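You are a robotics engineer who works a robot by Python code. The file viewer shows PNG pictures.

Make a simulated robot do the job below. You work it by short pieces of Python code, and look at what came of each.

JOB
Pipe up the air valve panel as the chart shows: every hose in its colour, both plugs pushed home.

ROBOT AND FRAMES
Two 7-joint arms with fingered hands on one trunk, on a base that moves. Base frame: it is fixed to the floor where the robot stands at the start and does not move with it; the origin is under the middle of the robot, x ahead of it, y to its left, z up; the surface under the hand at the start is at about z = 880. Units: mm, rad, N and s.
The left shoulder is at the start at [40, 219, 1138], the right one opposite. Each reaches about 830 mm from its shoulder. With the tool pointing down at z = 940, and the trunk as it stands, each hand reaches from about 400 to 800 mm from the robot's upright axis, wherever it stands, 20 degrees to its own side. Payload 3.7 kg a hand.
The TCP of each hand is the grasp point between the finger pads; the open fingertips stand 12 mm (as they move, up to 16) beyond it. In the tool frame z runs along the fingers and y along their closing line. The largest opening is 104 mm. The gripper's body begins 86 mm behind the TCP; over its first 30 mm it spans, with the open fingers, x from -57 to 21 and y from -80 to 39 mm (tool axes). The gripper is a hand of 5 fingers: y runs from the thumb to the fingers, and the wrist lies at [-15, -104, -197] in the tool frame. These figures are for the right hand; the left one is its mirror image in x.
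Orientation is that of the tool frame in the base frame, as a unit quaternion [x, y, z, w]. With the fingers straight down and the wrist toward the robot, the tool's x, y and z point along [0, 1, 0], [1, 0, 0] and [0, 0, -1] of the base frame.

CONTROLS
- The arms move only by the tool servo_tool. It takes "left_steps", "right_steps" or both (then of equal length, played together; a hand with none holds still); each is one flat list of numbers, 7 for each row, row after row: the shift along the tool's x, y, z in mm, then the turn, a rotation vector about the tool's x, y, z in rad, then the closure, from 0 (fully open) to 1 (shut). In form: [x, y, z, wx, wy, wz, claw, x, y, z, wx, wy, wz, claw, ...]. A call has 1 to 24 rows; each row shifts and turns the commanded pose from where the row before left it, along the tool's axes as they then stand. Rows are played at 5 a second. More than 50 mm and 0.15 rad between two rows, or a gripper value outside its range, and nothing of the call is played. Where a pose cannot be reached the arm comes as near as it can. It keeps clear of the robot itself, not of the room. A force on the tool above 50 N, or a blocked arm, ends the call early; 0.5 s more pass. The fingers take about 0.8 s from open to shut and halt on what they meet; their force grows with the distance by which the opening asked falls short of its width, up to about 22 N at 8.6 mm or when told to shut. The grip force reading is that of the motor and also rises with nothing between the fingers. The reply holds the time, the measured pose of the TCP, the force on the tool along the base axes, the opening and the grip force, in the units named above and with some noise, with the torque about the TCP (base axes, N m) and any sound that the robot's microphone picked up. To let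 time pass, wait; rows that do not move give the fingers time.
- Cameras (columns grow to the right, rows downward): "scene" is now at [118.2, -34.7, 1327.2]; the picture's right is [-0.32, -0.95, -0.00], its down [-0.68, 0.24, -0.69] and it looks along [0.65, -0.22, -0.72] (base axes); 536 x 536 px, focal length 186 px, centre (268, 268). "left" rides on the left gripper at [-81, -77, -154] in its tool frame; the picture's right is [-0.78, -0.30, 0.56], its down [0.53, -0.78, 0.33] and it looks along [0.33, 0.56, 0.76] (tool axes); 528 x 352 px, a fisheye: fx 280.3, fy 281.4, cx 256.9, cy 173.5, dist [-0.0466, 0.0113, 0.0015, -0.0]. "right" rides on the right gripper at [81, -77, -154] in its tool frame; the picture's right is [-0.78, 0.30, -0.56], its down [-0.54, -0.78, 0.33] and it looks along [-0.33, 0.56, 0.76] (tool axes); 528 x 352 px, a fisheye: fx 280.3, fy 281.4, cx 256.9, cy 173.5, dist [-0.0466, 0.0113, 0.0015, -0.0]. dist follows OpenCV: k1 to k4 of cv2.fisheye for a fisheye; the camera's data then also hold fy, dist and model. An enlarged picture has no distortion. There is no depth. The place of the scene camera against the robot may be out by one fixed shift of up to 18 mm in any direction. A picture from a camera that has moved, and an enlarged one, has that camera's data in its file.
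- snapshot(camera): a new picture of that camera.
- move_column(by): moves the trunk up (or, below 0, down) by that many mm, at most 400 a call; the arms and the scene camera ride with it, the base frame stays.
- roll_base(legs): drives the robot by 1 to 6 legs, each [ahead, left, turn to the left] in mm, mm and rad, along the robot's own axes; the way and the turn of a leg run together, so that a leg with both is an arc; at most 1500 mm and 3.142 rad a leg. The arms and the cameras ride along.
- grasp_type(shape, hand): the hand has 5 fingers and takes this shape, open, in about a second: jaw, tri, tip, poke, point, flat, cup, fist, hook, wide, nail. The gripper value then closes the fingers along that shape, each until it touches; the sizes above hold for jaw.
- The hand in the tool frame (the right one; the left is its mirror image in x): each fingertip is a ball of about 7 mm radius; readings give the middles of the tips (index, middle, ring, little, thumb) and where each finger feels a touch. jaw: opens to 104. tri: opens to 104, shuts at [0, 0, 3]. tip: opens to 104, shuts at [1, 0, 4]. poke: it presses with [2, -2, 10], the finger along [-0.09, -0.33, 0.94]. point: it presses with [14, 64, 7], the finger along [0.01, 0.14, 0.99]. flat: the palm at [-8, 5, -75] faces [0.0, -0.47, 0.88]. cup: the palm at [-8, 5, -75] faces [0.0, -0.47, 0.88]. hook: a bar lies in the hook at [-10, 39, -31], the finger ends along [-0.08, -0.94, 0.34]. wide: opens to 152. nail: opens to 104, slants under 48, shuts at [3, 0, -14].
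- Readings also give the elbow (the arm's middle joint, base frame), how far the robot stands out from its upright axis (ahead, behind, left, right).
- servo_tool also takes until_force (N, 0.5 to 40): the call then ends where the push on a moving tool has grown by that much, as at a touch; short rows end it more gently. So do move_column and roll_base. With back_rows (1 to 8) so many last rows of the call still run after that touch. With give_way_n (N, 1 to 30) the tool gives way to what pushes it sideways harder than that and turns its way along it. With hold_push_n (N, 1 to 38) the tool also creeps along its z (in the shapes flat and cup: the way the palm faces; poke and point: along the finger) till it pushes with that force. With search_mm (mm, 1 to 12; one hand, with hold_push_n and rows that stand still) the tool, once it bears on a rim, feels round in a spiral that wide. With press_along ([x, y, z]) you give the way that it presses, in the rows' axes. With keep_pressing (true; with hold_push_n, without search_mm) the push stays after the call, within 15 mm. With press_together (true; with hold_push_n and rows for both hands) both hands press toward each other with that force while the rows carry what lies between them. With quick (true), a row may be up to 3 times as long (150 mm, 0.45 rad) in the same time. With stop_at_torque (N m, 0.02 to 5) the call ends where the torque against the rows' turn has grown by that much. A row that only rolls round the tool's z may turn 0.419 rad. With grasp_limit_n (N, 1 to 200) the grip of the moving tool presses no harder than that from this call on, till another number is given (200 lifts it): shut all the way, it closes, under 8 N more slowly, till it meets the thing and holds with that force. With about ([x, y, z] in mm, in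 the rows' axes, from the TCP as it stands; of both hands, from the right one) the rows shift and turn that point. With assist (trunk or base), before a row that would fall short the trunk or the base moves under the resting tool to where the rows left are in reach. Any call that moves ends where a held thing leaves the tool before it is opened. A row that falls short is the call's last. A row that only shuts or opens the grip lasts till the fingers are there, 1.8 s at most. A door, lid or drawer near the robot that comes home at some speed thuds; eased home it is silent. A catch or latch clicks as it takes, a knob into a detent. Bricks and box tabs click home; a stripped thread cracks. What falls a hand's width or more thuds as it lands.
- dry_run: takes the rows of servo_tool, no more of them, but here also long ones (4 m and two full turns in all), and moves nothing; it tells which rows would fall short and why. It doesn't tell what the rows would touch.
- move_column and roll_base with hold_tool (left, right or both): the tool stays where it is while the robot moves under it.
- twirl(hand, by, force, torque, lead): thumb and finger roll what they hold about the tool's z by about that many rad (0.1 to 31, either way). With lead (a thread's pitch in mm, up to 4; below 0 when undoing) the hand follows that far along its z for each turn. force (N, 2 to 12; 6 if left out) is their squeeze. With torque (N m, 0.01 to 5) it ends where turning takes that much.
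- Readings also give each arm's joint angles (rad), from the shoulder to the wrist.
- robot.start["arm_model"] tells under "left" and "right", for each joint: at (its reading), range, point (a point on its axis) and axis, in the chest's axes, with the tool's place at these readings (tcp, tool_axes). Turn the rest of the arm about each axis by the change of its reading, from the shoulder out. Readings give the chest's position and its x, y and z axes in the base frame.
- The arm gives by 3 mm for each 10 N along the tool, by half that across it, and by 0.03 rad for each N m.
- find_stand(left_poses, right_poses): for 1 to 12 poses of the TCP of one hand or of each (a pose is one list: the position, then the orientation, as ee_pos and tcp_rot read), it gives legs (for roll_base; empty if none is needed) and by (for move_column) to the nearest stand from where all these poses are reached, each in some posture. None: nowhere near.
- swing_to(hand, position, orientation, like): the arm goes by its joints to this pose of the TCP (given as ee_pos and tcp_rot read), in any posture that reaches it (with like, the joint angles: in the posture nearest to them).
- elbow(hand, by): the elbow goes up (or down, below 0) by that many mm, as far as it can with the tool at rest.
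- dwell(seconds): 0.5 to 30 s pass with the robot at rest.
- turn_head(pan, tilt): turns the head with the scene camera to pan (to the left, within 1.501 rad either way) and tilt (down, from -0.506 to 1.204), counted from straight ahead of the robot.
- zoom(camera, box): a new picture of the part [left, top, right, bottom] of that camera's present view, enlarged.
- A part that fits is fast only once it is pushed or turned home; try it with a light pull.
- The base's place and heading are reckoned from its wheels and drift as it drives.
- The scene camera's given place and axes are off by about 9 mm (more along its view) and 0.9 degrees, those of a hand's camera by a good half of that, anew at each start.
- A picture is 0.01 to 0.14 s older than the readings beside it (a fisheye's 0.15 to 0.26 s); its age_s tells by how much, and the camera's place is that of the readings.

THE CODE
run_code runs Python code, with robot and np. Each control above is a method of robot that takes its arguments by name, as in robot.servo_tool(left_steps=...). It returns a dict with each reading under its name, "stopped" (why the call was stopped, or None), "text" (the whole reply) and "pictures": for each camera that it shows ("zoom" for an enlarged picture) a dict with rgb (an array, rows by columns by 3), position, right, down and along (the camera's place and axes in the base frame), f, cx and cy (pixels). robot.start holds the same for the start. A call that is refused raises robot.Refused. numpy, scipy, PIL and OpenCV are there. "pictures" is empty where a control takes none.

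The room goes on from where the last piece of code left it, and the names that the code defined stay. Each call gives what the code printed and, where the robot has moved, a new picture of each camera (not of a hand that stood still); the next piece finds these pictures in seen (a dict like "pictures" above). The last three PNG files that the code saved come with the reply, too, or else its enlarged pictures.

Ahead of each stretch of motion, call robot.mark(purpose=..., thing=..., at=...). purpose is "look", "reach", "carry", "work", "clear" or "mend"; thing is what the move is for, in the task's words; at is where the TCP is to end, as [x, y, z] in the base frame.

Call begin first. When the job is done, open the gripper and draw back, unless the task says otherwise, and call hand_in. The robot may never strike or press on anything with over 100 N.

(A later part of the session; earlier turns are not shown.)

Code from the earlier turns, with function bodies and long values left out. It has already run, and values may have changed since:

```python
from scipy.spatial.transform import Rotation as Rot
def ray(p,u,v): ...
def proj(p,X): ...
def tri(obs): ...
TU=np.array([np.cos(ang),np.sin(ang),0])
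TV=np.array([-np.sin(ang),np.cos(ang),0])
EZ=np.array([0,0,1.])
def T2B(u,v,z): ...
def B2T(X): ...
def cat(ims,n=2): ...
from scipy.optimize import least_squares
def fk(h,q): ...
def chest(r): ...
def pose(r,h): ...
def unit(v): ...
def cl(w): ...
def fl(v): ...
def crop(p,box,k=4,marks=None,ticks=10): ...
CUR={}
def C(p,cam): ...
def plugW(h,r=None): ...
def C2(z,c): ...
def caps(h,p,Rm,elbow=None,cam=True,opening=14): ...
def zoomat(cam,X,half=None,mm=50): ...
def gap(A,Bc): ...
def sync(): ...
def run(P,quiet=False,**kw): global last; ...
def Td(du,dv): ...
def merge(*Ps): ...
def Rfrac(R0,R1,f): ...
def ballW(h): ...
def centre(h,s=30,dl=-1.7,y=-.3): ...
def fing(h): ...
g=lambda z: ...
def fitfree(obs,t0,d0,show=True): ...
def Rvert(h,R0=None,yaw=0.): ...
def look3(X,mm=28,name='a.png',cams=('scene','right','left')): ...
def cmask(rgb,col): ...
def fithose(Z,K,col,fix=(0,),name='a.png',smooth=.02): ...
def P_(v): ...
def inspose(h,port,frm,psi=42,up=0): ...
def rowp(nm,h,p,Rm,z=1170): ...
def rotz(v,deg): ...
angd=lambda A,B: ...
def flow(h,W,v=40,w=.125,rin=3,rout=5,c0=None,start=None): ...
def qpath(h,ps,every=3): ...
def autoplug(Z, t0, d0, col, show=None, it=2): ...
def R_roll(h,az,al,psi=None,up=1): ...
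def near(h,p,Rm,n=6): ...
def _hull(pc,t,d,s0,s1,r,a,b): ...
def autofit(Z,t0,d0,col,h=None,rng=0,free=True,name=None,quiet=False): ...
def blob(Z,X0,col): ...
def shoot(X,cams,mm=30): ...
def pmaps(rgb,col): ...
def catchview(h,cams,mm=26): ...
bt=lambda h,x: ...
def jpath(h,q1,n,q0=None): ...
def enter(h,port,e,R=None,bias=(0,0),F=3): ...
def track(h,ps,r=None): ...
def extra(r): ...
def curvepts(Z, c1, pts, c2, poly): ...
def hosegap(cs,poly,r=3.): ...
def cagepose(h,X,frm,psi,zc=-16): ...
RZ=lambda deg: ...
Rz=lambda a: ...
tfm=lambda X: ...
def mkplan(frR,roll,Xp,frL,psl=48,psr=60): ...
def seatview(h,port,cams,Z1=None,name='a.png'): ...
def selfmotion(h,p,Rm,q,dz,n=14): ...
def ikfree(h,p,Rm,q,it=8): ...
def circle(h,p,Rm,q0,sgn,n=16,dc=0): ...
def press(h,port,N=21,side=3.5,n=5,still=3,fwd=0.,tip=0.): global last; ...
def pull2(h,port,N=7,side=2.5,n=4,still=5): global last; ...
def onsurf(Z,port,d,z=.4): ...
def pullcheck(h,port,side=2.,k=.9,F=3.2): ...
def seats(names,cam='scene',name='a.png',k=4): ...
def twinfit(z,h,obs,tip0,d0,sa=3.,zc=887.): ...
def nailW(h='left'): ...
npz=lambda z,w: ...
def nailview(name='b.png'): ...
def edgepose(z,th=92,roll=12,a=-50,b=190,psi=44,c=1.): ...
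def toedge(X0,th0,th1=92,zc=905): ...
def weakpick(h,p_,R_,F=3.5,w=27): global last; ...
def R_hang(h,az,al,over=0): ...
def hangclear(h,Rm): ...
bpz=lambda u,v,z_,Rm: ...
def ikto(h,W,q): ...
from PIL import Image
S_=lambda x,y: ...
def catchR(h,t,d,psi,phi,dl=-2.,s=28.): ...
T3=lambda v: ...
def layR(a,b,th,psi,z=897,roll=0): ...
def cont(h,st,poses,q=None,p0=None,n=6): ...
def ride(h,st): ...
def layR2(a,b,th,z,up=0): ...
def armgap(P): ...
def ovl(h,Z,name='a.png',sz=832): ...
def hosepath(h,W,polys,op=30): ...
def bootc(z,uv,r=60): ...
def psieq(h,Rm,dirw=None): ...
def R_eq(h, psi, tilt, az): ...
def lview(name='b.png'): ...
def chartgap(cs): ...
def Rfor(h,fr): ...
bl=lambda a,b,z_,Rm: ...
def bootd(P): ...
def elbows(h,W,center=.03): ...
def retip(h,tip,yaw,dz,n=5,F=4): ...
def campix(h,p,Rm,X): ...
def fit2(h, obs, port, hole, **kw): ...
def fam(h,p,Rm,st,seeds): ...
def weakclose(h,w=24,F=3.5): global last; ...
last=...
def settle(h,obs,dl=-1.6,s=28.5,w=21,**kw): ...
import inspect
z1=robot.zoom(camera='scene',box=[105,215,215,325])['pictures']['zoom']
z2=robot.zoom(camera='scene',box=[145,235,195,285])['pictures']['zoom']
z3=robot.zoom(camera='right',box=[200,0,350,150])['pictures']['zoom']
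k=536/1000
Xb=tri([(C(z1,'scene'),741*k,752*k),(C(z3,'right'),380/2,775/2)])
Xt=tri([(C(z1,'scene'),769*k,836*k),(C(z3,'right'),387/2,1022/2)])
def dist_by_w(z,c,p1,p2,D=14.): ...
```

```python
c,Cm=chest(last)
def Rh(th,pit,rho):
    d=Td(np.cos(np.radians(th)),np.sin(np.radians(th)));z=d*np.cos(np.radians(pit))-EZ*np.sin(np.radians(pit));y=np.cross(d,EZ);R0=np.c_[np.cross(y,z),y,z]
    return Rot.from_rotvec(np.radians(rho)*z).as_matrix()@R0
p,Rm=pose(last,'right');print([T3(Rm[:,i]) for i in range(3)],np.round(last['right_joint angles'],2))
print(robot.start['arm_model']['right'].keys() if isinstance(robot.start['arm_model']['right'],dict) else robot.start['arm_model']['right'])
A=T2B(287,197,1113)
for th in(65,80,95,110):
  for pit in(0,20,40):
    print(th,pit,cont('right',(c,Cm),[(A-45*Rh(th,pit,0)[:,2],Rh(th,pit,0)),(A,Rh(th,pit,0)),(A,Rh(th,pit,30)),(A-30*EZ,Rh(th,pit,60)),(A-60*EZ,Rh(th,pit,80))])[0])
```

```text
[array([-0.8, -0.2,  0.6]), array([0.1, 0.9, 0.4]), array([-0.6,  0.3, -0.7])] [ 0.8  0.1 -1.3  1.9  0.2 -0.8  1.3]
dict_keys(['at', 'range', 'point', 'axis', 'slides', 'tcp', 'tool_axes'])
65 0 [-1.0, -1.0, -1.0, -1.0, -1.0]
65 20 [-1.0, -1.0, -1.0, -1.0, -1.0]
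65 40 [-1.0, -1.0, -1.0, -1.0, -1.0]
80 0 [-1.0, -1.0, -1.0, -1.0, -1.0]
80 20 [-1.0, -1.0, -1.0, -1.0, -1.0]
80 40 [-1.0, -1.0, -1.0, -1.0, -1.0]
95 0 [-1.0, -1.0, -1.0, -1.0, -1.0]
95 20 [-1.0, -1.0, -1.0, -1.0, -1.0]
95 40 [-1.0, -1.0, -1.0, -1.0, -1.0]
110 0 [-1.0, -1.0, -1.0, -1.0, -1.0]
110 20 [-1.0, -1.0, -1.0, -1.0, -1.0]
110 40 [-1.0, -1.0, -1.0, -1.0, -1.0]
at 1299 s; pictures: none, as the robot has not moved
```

```python
print(robot.start['arm_model']['right']['range'])
A=T2B(300,185,1090)
for th in(125,140,155,170):
  for pit in(0,20,40):
    r_=cont('right',(c,Cm),[(A-45*Rh(th,pit,0)[:,2],Rh(th,pit,0)),(A,Rh(th,pit,0)),(A,Rh(th,pit,30)),(A-30*EZ,Rh(th,pit,60)),(A-60*EZ,Rh(th,pit,80))]);print(th,pit,r_[0],np.round(r_[1],1))
print(np.round(last['left_joint angles'],2))
for az in(20,40,60,80):
    r_=cont('left',(c,Cm),[bpz(282,200,1450,R_eq('left',33,25,az))],n=12);print(az,r_[0],np.round(r_[1],2))
```

```text
[[-1.15192, 2.96706], [-0.40143, 2.56563], [-2.56563, 2.56563], [0.03491, 2.51327], [-2.86234, 2.86234], [-2.00713, 2.00713], [-3.00197, 3.00197]]
125 0 [0.08, 0.04, -1.0, -1.0, -1.0] [ 0.6 -0.4 -0.9  1.7  0.2 -1.4  3. ]
125 20 [0.04, -1.0, -1.0, -1.0, -1.0] [ 0.8 -0.4 -0.9  1.5  0.3 -1.8  3. ]
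125 40 [-1.0, -1.0, -1.0, -1.0, -1.0] [ 1.1 -0.4 -0.9  1.2  0.6 -2.   3. ]
140 0 [0.21, 0.15, 0.11, 0.11, 0.05] [ 0.8 -0.2 -1.   1.6  0.7 -1.2  3. ]
140 20 [0.22, 0.18, 0.1, 0.06, 0.03] [ 1.1 -0.4 -1.   1.4  0.8 -1.6  3. ]
140 40 [0.18, 0.16, 0.06, -1.0, -1.0] [ 1.6 -0.4 -1.4  1.1  1.4 -1.5  3. ]
155 0 [0.34, 0.25, 0.24, 0.24, 0.27] [ 1.1 -0.1 -1.1  1.4  1.2 -1.   2.7]
155 20 [0.37, 0.29, 0.23, 0.21, 0.2] [ 1.4 -0.2 -1.3  1.3  1.4 -1.2  2.8]
155 40 [0.31, 0.26, 0.16, 0.06, -1.0] [ 1.7 -0.4 -1.5  1.   1.6 -1.4  2.7]
170 0 [0.48, 0.36, 0.35, 0.33, 0.28] [ 1.2 -0.1 -1.3  1.2  1.7 -1.   2.2]
170 20 [0.45, 0.37, 0.31, 0.25, 0.17] [ 1.5 -0.2 -1.4  1.1  1.6 -1.2  2.4]
170 40 [0.37, 0.32, 0.21, 0.09, -1.0] [ 1.7 -0.4 -1.5  0.9  1.7 -1.4  2.4]
[ 1.1  0.8 -0.3  1.4  0.5  1.2  0.6]
Traceback (most recent call last):
  File "code572", line 8, in <module>
    r_=cont('left',(c,Cm),[bpz(282,200,1450,R_eq('left',33,25,az))],n=12);print(az,r_[0],np.round(r_[1],2))
  File "code464", line 4, in cont
    for p,Rm in poses:
        ^^^^
ValueError: too many values to unpack (expected 2)
at 1299 s; pictures: none, as the robot has not moved
```

```python
pl,Rl=pose(last,'left');print([T3(Rl[:,i]) for i in range(3)],B2T(ballW('left')),T3(plugW('left')[1]))
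for daz in(30,50,70,90):
  for (u,v,z_) in((282,200,1450),(310,170,1440)):
    R1=Rz(np.radians(daz))@Rl
    r_=cont('left',(c,Cm),[bpz(u,v,z_,R1)[:2]],n=12);print(daz,(u,v,z_),r_[0],np.round(r_[1],2),B2T(c+Cm@fk('left',r_[1])[2][3]).round())
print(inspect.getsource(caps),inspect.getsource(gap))
```

```text
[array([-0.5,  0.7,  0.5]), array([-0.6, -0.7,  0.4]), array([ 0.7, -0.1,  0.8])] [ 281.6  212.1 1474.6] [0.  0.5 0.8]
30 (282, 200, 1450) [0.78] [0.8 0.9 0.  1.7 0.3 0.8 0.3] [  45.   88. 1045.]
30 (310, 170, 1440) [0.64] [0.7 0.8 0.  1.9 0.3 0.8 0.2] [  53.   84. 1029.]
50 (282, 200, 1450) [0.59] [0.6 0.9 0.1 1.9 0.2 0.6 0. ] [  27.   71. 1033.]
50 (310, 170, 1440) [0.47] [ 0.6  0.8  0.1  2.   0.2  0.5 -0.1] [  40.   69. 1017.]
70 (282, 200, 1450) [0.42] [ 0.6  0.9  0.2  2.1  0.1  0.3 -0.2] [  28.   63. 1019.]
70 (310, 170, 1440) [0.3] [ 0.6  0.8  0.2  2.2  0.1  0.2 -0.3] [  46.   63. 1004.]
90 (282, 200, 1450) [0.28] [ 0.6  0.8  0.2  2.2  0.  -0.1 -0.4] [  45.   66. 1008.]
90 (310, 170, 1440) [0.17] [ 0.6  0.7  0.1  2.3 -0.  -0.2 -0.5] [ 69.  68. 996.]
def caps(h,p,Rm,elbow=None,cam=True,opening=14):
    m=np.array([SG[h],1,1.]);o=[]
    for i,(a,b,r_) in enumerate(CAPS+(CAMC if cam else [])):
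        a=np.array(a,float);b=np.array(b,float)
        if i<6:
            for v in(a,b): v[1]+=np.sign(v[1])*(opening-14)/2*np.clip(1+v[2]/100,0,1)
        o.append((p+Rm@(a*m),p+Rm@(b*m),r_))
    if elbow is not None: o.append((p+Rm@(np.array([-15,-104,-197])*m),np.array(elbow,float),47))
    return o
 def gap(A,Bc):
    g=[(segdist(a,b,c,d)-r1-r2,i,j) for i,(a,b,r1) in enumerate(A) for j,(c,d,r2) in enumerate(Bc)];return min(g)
at 1299 s; pictures: none, as the robot has not moved
```

```python
R1=Rz(np.radians(75))@Rl
Wl=flow('left',[bpz(285,210,1465,R1)],v=30,w=.09,rin=4,rout=6)
Rr=Rh(155,15,0);A=T2B(325,190,1105)
Wr=flow('right',[(T2B(385,135,1030),Rfrac(pose(last,'right')[1],Rr,.5),cl(20)),(A-80*Rr[:,2],Rr,cl(30))],v=30,w=.1)
P=merge({'left':Wl},{'right':Wr});track('left',P['left']);track('right',P['right']);print(len(P['left']),armgap(P))
robot.mark(purpose='mend',thing='blue hose curled round the red hose',at=fl(P['right'][-1][0]))
run(P,grasp_limit_n=200);robot.dwell(seconds=2);sync();fing('left');fing('right')
Image.fromarray(CUR['scene']['rgb']).resize((1072,1072),Image.LANCZOS).save('a.png')
Image.fromarray(CUR['right']['rgb']).resize((1056,704),Image.LANCZOS).save('b.png')
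```

```text
track left end [ 0.64  0.9   0.15  2.08  0.17  0.19 -0.31] min margin 0.44 maxerr 0.0 elbow over table z 1032
  track right end [ 0.89  0.08 -0.9   1.92  0.54 -0.94  1.75] min margin 0.48 maxerr 0.0 elbow over table z 9999
20 [228, 231, 237, 244, 252, 251, 249, 244, 238, 229, 217, 206, 194, 184, 174, 167, 160, 155, 152, 151]
   left err [ 2.1 -0.5  1.4] rot 0.008
   right err [ 2.2  0.3 -1.6] rot 0.005
  left tips [-1.0, 10.0, 3.6]  [-1.4, -11.5, 2.2] touch [[-1.0, 6.1, 3.6], None, None, None, [-0.8, -7.2, 2.2]] w 9.2 ff 21.6 F [0.2, 0.4, -0.2]
  right tips [0.1, 22.0, 4.1]  [-0.3, -23.1, 2.6] touch None w 28.9 ff 0.0 F [-0.2, -0.4, -0.4]
at 1307 s; pictures: scene, right, left, a.png, b.png
```

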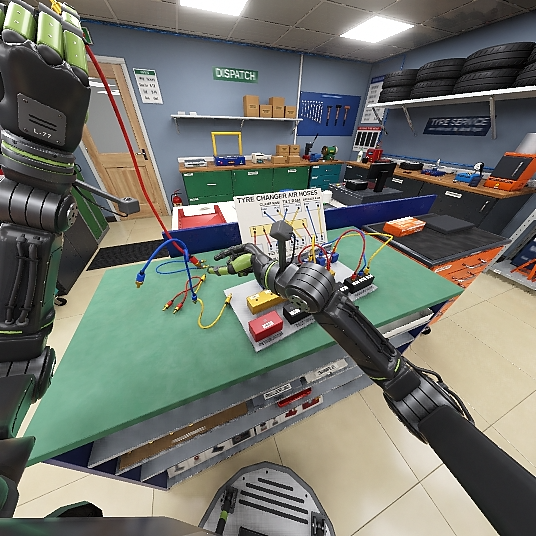

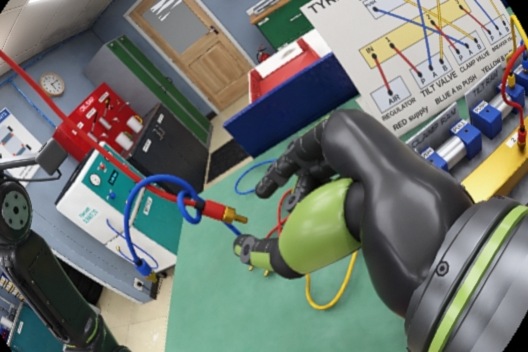

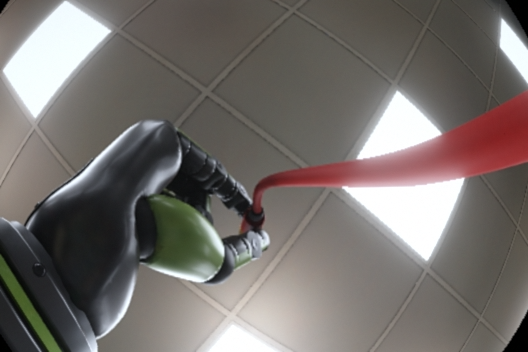

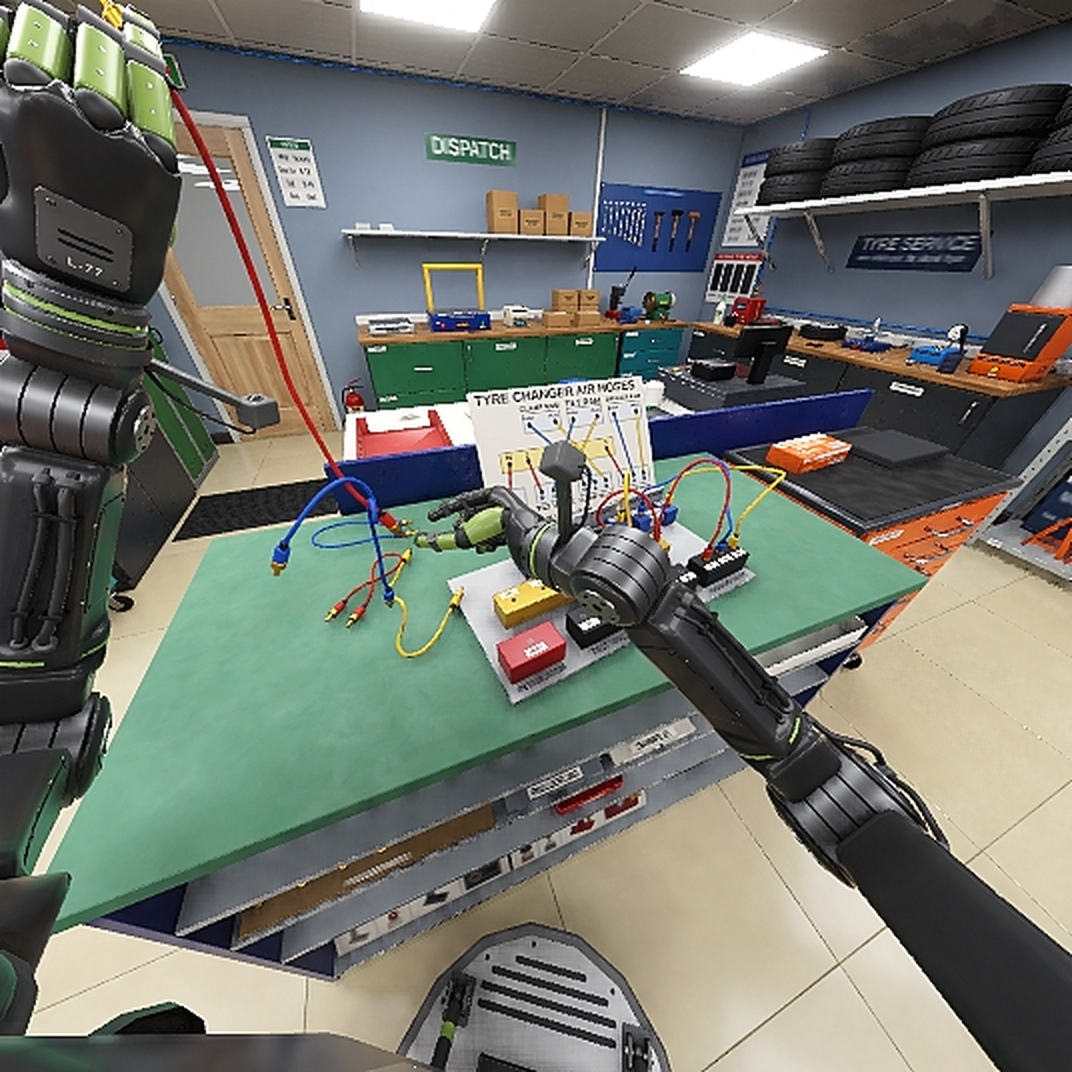

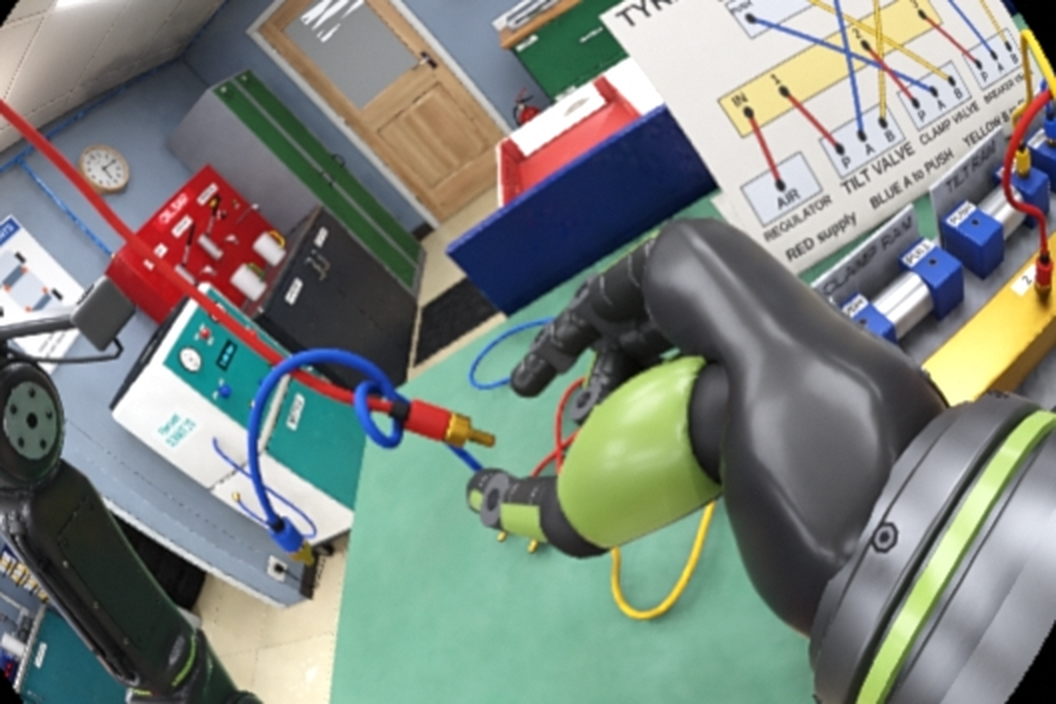

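```python
z1=robot.zoom(camera='scene',box=[162,226,214,278])['pictures']['zoom']
z2=robot.zoom(camera='right',box=[160,160,255,255])['pictures']['zoom']
cat([crop(g(z1),(0,0,536,536),2,ticks=20),crop(g(z2),(0,0,528,528),2,ticks=20)],2).save('a.png')
im=Image.open('a.png');print(im.size)
crop(g(z1),(0,0,536,536),2,ticks=20).save('a.png');crop(g(z2),(0,0,528,528),2,ticks=20).save('b.png')
```

```text
(2144, 1072)
at 1307 s; pictures: a.png, b.png
```

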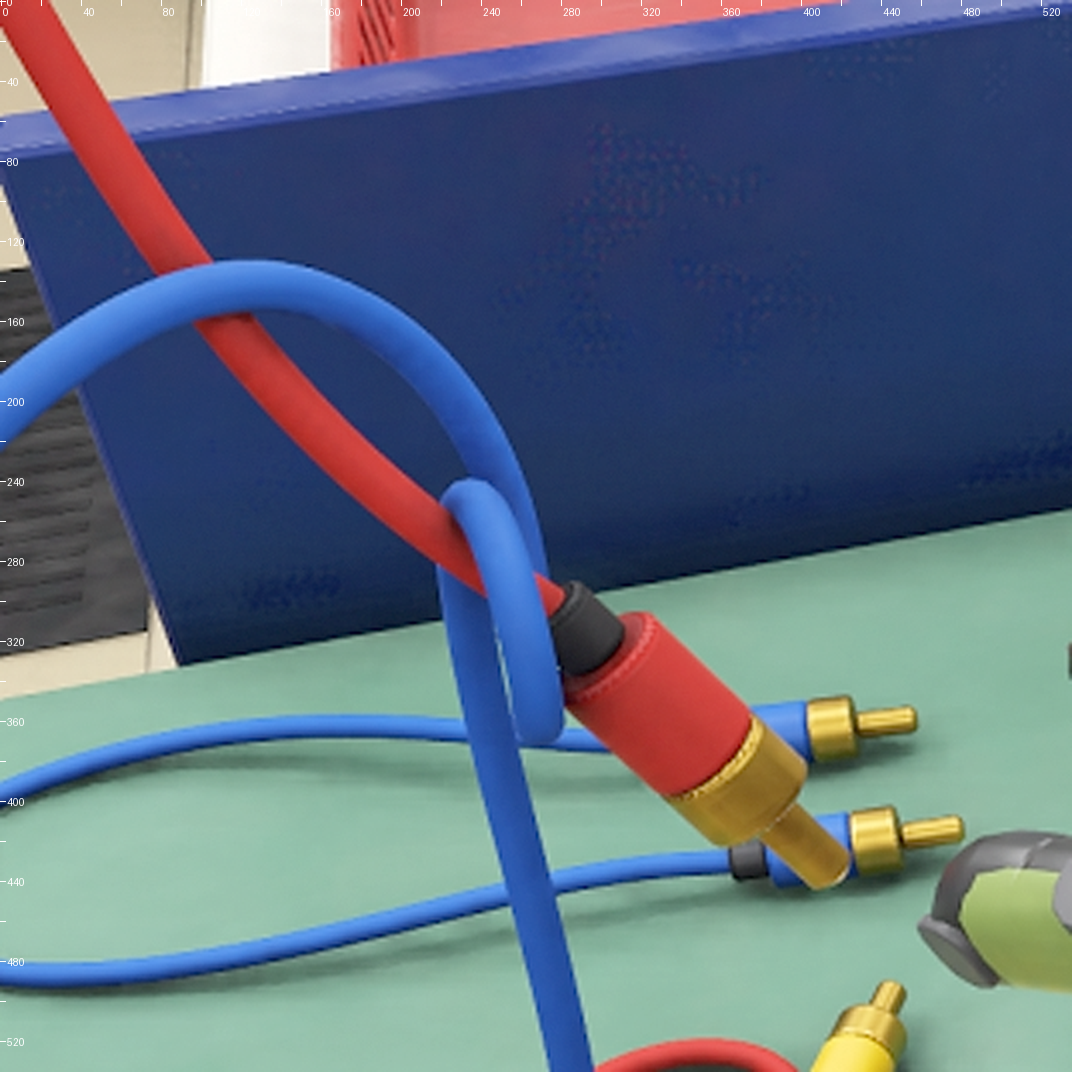

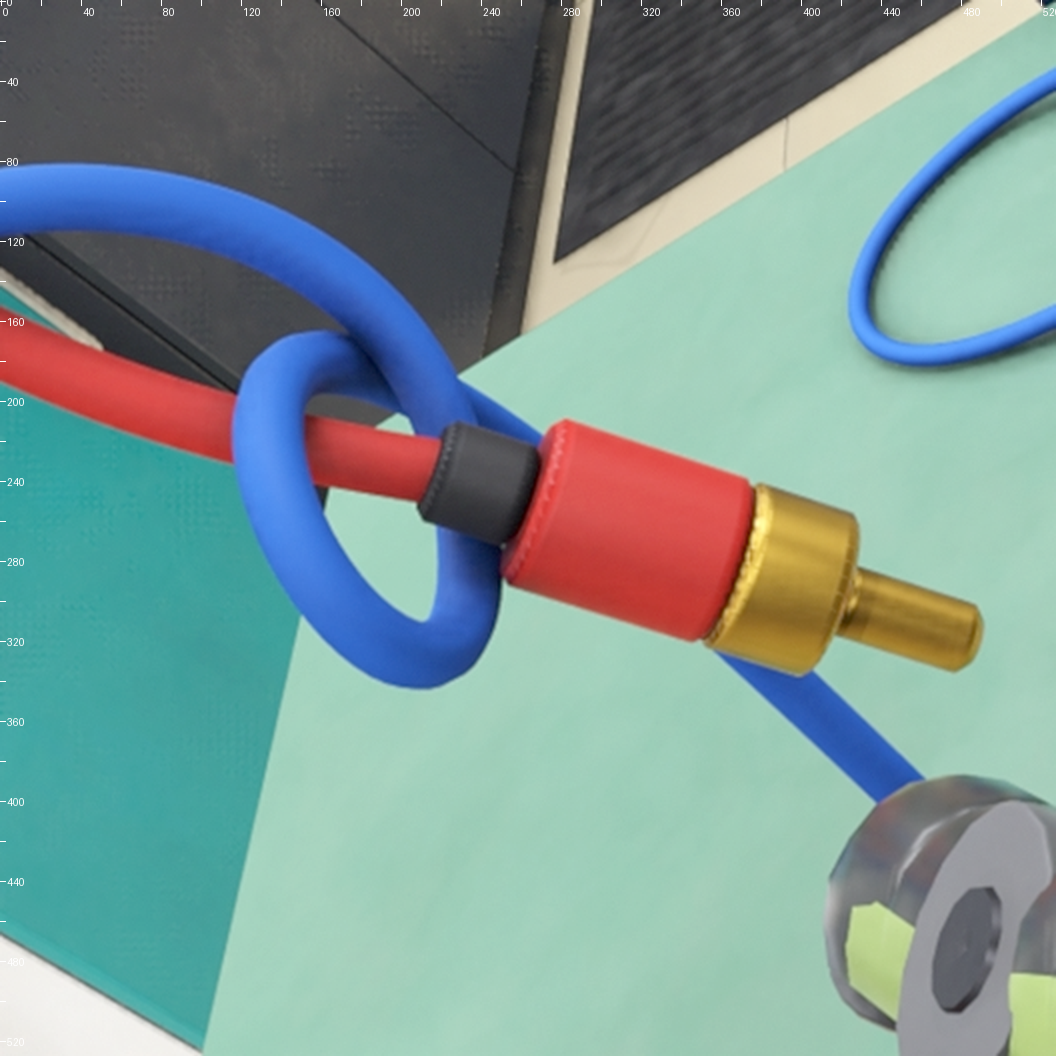

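```python
def t2(a,b): X,e=tri([(C(z1,'scene'),a[0]/2,a[1]/2),(C2(z2,'right'),b[0]/2,b[1]/2)]);return X,e
Xt,e=t2((828,873),(966,637));print('tip',B2T(Xt),e)
Xb,e=t2((565,608),(440,467));print('boot top',B2T(Xb),e,np.linalg.norm(Xt-Xb),T3(unit(Xt-Xb)))
poly=np.array([(470,590),(468,560),(464,525),(470,505),(490,525),(512,565),(528,620),(537,680),(538,725)])/2
pts=[(335,362),(290,375),(270,420),(275,480),(295,545),(335,610),(385,648),(425,654),(460,625),(470,570)]
L=[]
for uv in pts:
    tt=np.linspace(0,len(poly)-1,200);pp=np.c_[np.interp(tt,range(len(poly)),poly[:,0]),np.interp(tt,range(len(poly)),poly[:,1])]
    # intersect with the upright plane seen edge-on
    o,d1=ray(C(z1,'scene'),490/2,500/2);o,d2=ray(C(z1,'scene'),540/2,720/2);nn=unit(np.cross(d1,d2))
    o2,dd=ray(C2(z2,'right'),uv[0]/2,uv[1]/2);X=o2+dd*((o-o2)@nn)/(dd@nn);L.append(X);print(uv,B2T(X).round(1),(proj(C(z1,'scene'),X)*2).round())
print(T3(nn))
pr,Rr_=pose(last,'right');print(B2T(pr))
```

```text
tip [ 364.3  188.2 1094.6] [0.1, 0.1]
boot top [ 344.5  188.2 1136.3] [0.1, 0.1] 46.10745040585171 [ 0.4  0.  -0.9]
(335, 362) [ 339.3  196.9 1144.4] [493. 515.]
(290, 375) [ 339.9  191.6 1148.6] [491. 505.]
(270, 420) [ 340.5  185.4 1149.6] [496. 525.]
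(275, 480) [ 340.8  180.  1148.1] [504. 562.]
(295, 545) [ 340.9  175.5 1145.2] [514. 607.]
(335, 610) [ 340.9  172.4 1140.4] [526. 659.]
(385, 648) [ 340.6  172.6 1135.1] [536. 701.]
(425, 654) [ 340.2  175.  1130.9] [540. 721.]
(460, 625) [ 339.6  180.6 1127.6] [540. 720.]
(470, 570) [ 339.1  187.  1127.1] [534. 693.]
[-1.  -0.1  0.1]
[ 397.1  157.9 1124.1]
at 1307 s; pictures: none, as the robot has not moved
```

```python
sync(); c,Cm=chest(last); print(np.round(last['right_joint angles'],2), np.round(last['left_joint angles'],2))
for A in (T2B(341,172,1138),T2B(400,160,1138)):
  print(B2T(A))
  for th in(105,115,125,135):
    for pit in(-20,0,15):
        r_=cont('right',(c,Cm),[(A-35*Rh(th,pit,0)[:,2],Rh(th,pit,0)),(A,Rh(th,pit,0)),(A,Rh(th,pit,30)),(A-20*EZ,Rh(th,pit,55)),(A-60*EZ,Rh(th,pit,60))]);print(' ',th,pit,r_[0],np.round(r_[1],1))
pl,Rl=pose(last,'left')
for daz in(20,35,50):
  for (u,v,z_) in((285,210,1465),(320,230,1465),(340,210,1480)):
    R1=Rz(np.radians(daz))@Rl
    r_=cont('left',(c,Cm),[bpz(u,v,z_,R1)[:2]],n=12);print(daz,(u,v,z_),r_[0],np.round(r_[1],2))
```

```text
[ 0.9  0.1 -0.9  1.9  0.5 -1.   1.7] [ 0.7  0.9  0.1  2.1  0.2  0.2 -0.3]
[ 341.  172. 1138.]
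  105 -20 [-1.0, -1.0, -1.0, -1.0, -1.0] [ 0.2 -0.4 -1.   1.8 -0.7 -1.   3. ]
  105 0 [-1.0, -1.0, -1.0, -1.0, -1.0] [ 0.5 -0.4 -1.   1.8 -0.4 -1.6  3. ]
  105 15 [-1.0, -1.0, -1.0, -1.0, -1.0] [ 0.8 -0.4 -1.   1.6 -0.1 -1.9  3. ]
  115 -20 [0.07, 0.05, -1.0, -1.0, -1.0] [ 0.3 -0.4 -1.   1.8 -0.4 -1.   3. ]
  115 0 [0.07, -1.0, -1.0, -1.0, -1.0] [ 0.6 -0.4 -1.   1.8 -0.1 -1.6  3. ]
  115 15 [0.04, -1.0, -1.0, -1.0, -1.0] [ 0.9 -0.4 -1.   1.7  0.1 -1.8  3. ]
  125 -20 [0.06, 0.08, 0.05, 0.05, 0.07] [ 0.4 -0.3 -0.9  1.9 -0.1 -1.   2.8]
  125 0 [0.17, 0.12, 0.04, 0.04, 0.05] [ 0.7 -0.3 -1.   1.8  0.1 -1.5  2.9]
  125 15 [0.17, 0.12, 0.04, 0.03, 0.03] [ 0.9 -0.4 -1.   1.7  0.3 -1.7  3. ]
  135 -20 [0.1, 0.06, 0.08, 0.13, 0.17] [ 0.5 -0.2 -0.9  1.8  0.3 -0.9  2.7]
  135 0 [0.27, 0.2, 0.15, 0.15, 0.12] [ 0.8 -0.2 -1.   1.8  0.4 -1.4  2.9]
  135 15 [0.29, 0.23, 0.17, 0.03, 0.03] [ 1.1 -0.2 -1.1  1.7  0.6 -1.6  3. ]
[ 400.  160. 1138.]
  105 -20 [0.12, 0.11, 0.03, -1.0, -1.0] [ 0.2 -0.4 -0.9  1.9 -0.5 -1.1  3. ]
  105 0 [0.09, 0.05, -1.0, -1.0, -1.0] [ 0.5 -0.4 -0.9  1.9 -0.3 -1.6  3. ]
  105 15 [0.05, -1.0, -1.0, -1.0, -1.0] [ 0.8 -0.4 -0.9  1.8 -0.1 -1.9  3. ]
  115 -20 [0.14, 0.17, 0.1, 0.09, 0.1] [ 0.3 -0.3 -0.9  2.  -0.2 -1.   2.9]
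  115 0 [0.2, 0.15, 0.05, 0.06, 0.08] [ 0.6 -0.3 -0.9  1.9 -0.1 -1.6  2.9]
  115 15 [0.19, 0.14, 0.04, 0.03, 0.03] [ 0.9 -0.3 -0.9  1.8  0.2 -1.9  3. ]
  125 -20 [0.14, 0.15, 0.16, 0.17, 0.2] [ 0.4 -0.2 -0.8  2.   0.1 -1.   2.7]
  125 0 [0.31, 0.25, 0.17, 0.16, 0.12] [ 0.7 -0.2 -0.9  2.   0.2 -1.5  2.9]
  125 15 [0.33, 0.27, 0.18, 0.03, 0.03] [ 1.  -0.2 -0.9  1.8  0.4 -1.7  3. ]
  135 -20 [0.24, 0.17, 0.19, 0.25, 0.3] [ 0.5 -0.1 -0.8  1.9  0.4 -1.   2.6]
  135 0 [0.39, 0.34, 0.29, 0.21, 0.18] [ 0.8 -0.  -0.9  1.9  0.5 -1.4  2.8]
  135 15 [0.39, 0.38, 0.32, 0.07, 0.03] [ 1.1 -0.  -1.1  1.8  0.7 -1.5  3. ]
20 (285, 210, 1465) [0.31] [ 0.7  0.8  0.1  2.2 -0.  -0.1 -0.5]
20 (320, 230, 1465) [0.4] [ 0.8  0.7 -0.   2.1 -0.1 -0.1 -0.5]
20 (340, 210, 1480) [0.36] [ 0.9  0.7 -0.1  2.1 -0.1 -0.2 -0.5]
35 (285, 210, 1465) [0.25] [ 0.7  0.7  0.   2.3 -0.2 -0.3 -0.6]
35 (320, 230, 1465) [0.35] [ 0.8  0.6 -0.1  2.2 -0.3 -0.3 -0.7]
35 (340, 210, 1480) [0.32] [ 0.9  0.6 -0.2  2.2 -0.3 -0.4 -0.7]
50 (285, 210, 1465) [0.23] [ 0.8  0.7 -0.1  2.3 -0.4 -0.5 -0.8]
50 (320, 230, 1465) [0.32] [ 0.9  0.6 -0.1  2.2 -0.5 -0.5 -0.8]
50 (340, 210, 1480) [0.3] [ 1.   0.6 -0.3  2.2 -0.5 -0.6 -0.8]
at 1307 s; pictures: none, as the robot has not moved
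```

```python
R1=Rz(np.radians(45))@Rl
Wl=flow('left',[bpz(322,200,1465,R1)],v=20,w=.07,rin=4,rout=6)
Rr=Rh(128,0,0);A=T2B(378,190,1138)
Wr=flow('right',[(A-62*Rr[:,2],Rr,cl(26))],v=30,w=.1)
P=merge({'left':Wl},{'right':Wr});track('left',P['left']);track('right',P['right']);print(len(P['left']),min(armgap(P)))
robot.mark(purpose='mend',thing='blue hose curled round the red hose',at=fl(P['right'][-1][0]))
run(P);robot.dwell(seconds=2);sync();fing('left');fing('right')
z1=zoomat('scene',A,mm=55);z2=zoomat('right',A,mm=50)
crop(g(z1),(0,0,536,536),2,ticks=20).save('a.png');crop(g(z2),(0,0,528,528),2,ticks=20).save('b.png')
```

```text
track left end [ 0.85  0.59 -0.15  2.28 -0.39 -0.52 -0.79] min margin 0.24 maxerr 0.0 elbow over table z 1016
  track right end [ 0.53 -0.11 -0.93  2.09 -0.34 -1.07  2.11] min margin 0.29 maxerr 0.0 elbow over table z 9999
17 120
   left err [-1.2  0.4 -2.1] rot 0.006
   right err [-1.1 -0.9 -0. ] rot 0.005
  left tips [-1.0, 10.0, 3.6]  [-1.4, -11.5, 2.2] touch [[-1.1, 6.3, 3.2], None, None, None, [-1.2, -6.5, 1.9]] w 9.2 ff 21.9 F [-0.3, 0.3, -0.9]
  right tips [-0.1, 20.4, 4.2]  [0.2, -20.9, 3.5] touch None w 25.9 ff 0.0 F [-0.8, 0.0, 0.1]
at 1315 s; pictures: scene, right, left, a.png, b.png
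```

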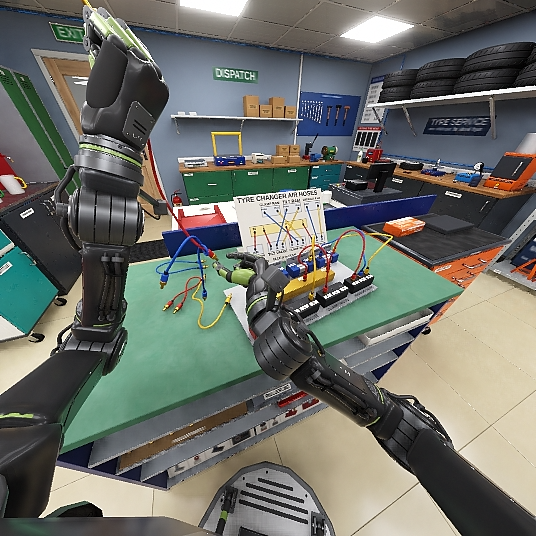

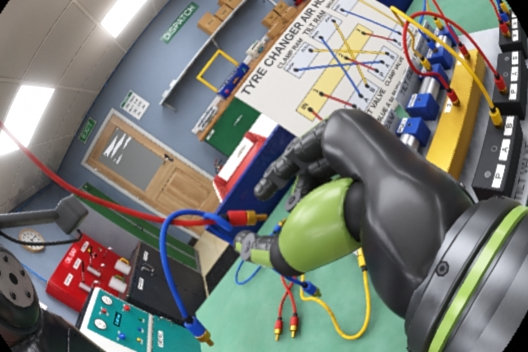

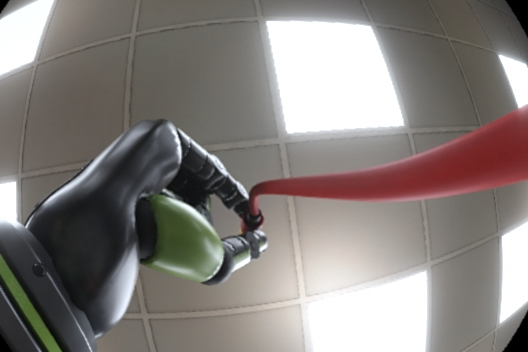

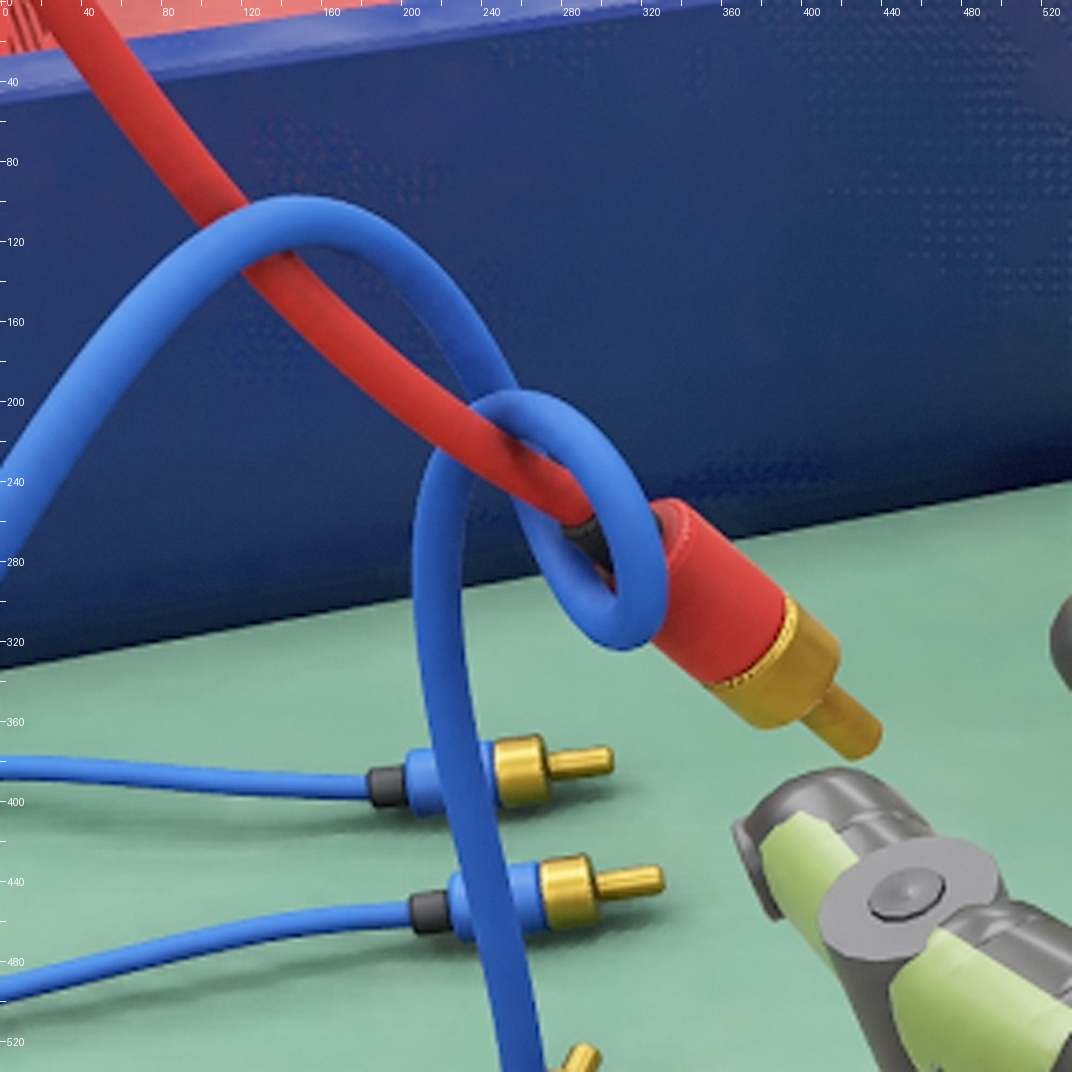

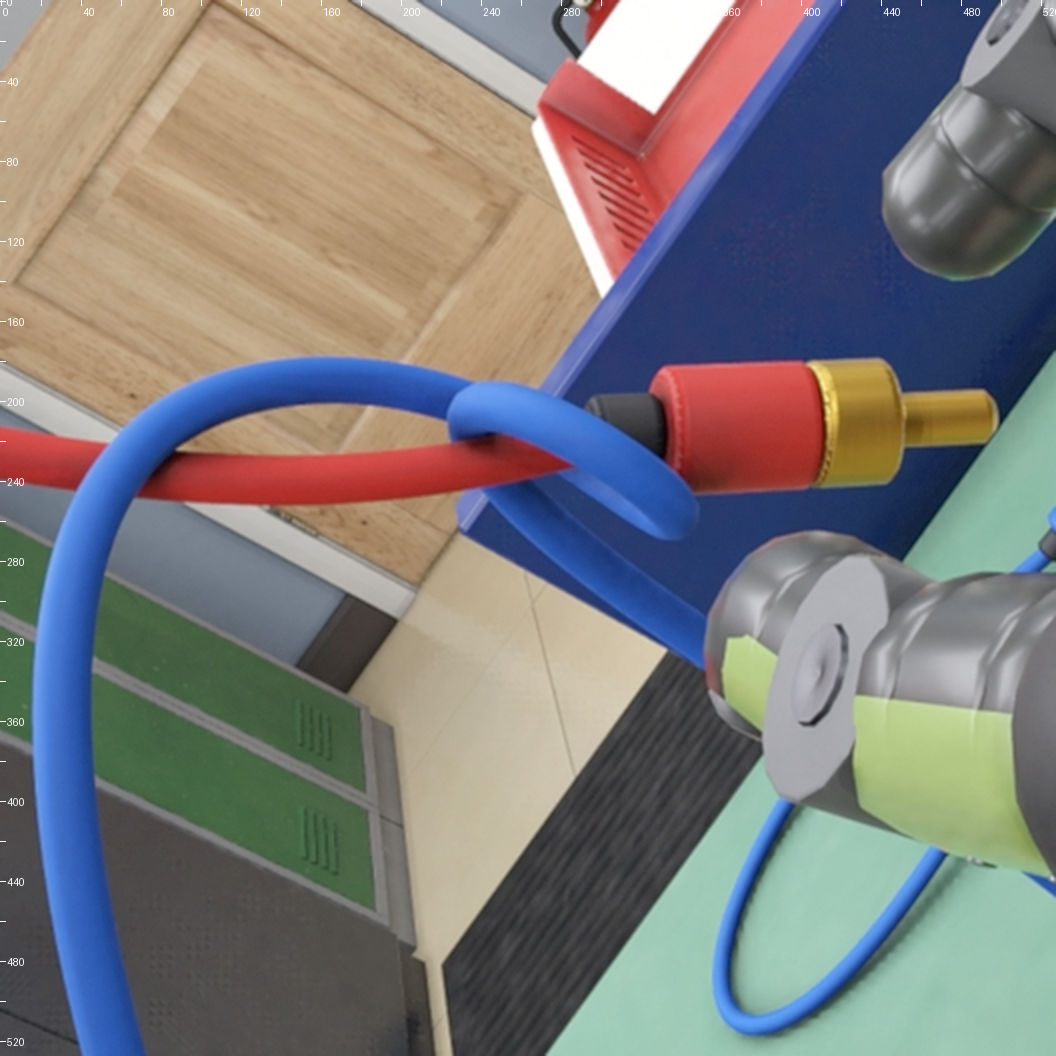

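```python
Xt,e=t2((860,738),(990,415));print('tip',B2T(Xt),e)
Xs,e=t2((650,560),(668,428));print('shoulder',B2T(Xs),e,np.linalg.norm(Xt-Xs),T3(unit(Xt-Xs)))
P1=np.array([(490,420),(530,413),(575,440),(612,490),(638,550),(643,595),(622,626),(585,605),(550,555)])/2
P2=np.array([(475,412),(520,410),(570,432),(620,465),(660,495),(675,515)])/2
def ring(x,n=120):
    nn=np.array([np.cos(x[3])*np.cos(x[4]),np.sin(x[3])*np.cos(x[4]),np.sin(x[4])]);nn=nn[0]*TU+nn[1]*TV+nn[2]*EZ;a=unit(np.cross(nn,EZ));b=np.cross(a,nn);t=np.linspace(0,2*np.pi,n)[:,None]
    return T2B(*x[:3])+x[5]*(np.cos(t)*a+np.sin(t)*b),nn,a,b
def fitring(P1,P2,x0):
    c1,c2=C(z1,'scene'),C2(z2,'right')
    def res(x):
        X=ring(x,400)[0];o=[]
        for cc,PP in((c1,P1),(c2,P2)):
            uv=np.array([proj(cc,q) for q in X]);o+=[np.min(np.linalg.norm(uv-p_,axis=1)) for p_ in PP]
        return np.r_[o,(x[5]-12)*3]
    so=least_squares(res,x0,diff_step=1e-4,x_scale=[1,1,1,.1,.1,1]);print(so.x.round(2),np.round(so.fun,1));return so.x
x0=np.r_[B2T(Xs+10*unit(Xs-Xt)),.6,0,12];xr=fitring(P1,P2,x0)
X,nn,a_,b_=ring(xr);print('n',T3(nn),'a',T3(a_))
pr,Rr_=pose(last,'right')
for ang_ in(-45,-20,0,20,45):
    Q=T2B(*xr[:3])+xr[5]*(np.cos(np.radians(ang_))*a_+np.sin(np.radians(ang_))*b_);print(ang_,B2T(Q).round(1),'tool',(Rr_.T@(Q-pr)).round(1),(proj(C(z1,'scene'),Q)*2).round(),(proj(C2(z2,'right'),Q)*2).round())
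print('tool n',Rr_.T@nn,'shoulder',Rr_.T@(Xs-pr),'tip',Rr_.T@(Xt-pr))
ft=last['right_fingertips'];print(ft)
for i in(0,4): print((proj(C2(z2,'right'),pr+Rr_@np.array(ft[i]))*2).round(),(proj(C(z1,'scene'),pr+Rr_@np.array(ft[i]))*2).round())
```

```text
tip [ 404.7  211.5 1094.5] [0.7, 0.7]
shoulder [ 386.2  201.3 1129.3] [0.2, 0.2] 40.72459285983469 [ 0.5  0.2 -0.8]
[ 379.3  198.  1138.3    0.4    0.1   13.1] [5.1 3.6 1.5 2.8 2.5 0.2 1.6 0.5 2.2 3.4 0.3 0.5 3.9 3.3 5.9 3.2]
n [0.9 0.4 0.1] a [ 0.4 -0.9  0. ]
-45 [ 383.6  189.8 1129. ] tool [-8.8  5.8 58.7] [638. 623.] [673. 490.]
-20 [ 384.6  186.9 1133.8] tool [-4.   4.8 55.8] [643. 597.] [646. 471.]
0 [ 384.8  186.1 1138.3] tool [ 0.4  4.4 55.1] [637. 564.] [612. 452.]
20 [ 384.2  186.8 1142.7] tool [ 4.9  4.3 55.9] [623. 525.] [571. 432.]
45 [ 382.8  189.4 1147.5] tool [ 9.7  4.8 58.9] [597. 475.] [520. 411.]
tool n [ 0.1  1.  -0.2] shoulder [-8.5 14.9 66.2] tip [-43.2  36.   62.8]
[[-0.1, 20.4, 4.2], [-9.1, -3.4, -46.1], [-25.2, -6.4, -55.9], [-36.4, -8.0, -61.6], [0.2, -20.9, 3.5]]
[957. 180.] [1119.  638.]
[803. 609.] [837. 840.]
at 1315 s; pictures: none, as the robot has not moved
```

```python
tg=pr+Rr_@np.array([.8,4.0,51.5])
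robot.mark(purpose='mend',thing='blue hose curled round the red hose',at=fl(tg))
run({'right':flow('right',[(tg,Rr_,cl(20))],v=16,rin=2,rout=4)+[(tg,Rr_,cl(20))]*2});fing('right')
A=ballW('right');z1=zoomat('scene',A,mm=40);z2=zoomat('right',A,mm=32)
crop(g(z1),(0,0,536,536),2,ticks=20).save('a.png');crop(g(z2),(0,0,528,528),2,ticks=20).save('b.png')
pr,Rr_=pose(last,'right');ft=last['right_fingertips']
for i in(0,4): print((proj(C2(z2,'right'),pr+Rr_@np.array(ft[i]))*2).round(),(proj(C(z1,'scene'),pr+Rr_@np.array(ft[i]))*2).round())
```

```text
right err [-0.6  1.1  1.3] rot 0.002
  right tips [0.4, 17.3, 4.7]  [0.1, -20.3, 3.6] touch None w 18.2 ff 0.0 F [0.2, 0.5, 0.3]
[619. 295.] [681. 469.]
[445. 813.] [395. 653.]
at 1318 s; pictures: scene, right, a.png, b.png
```

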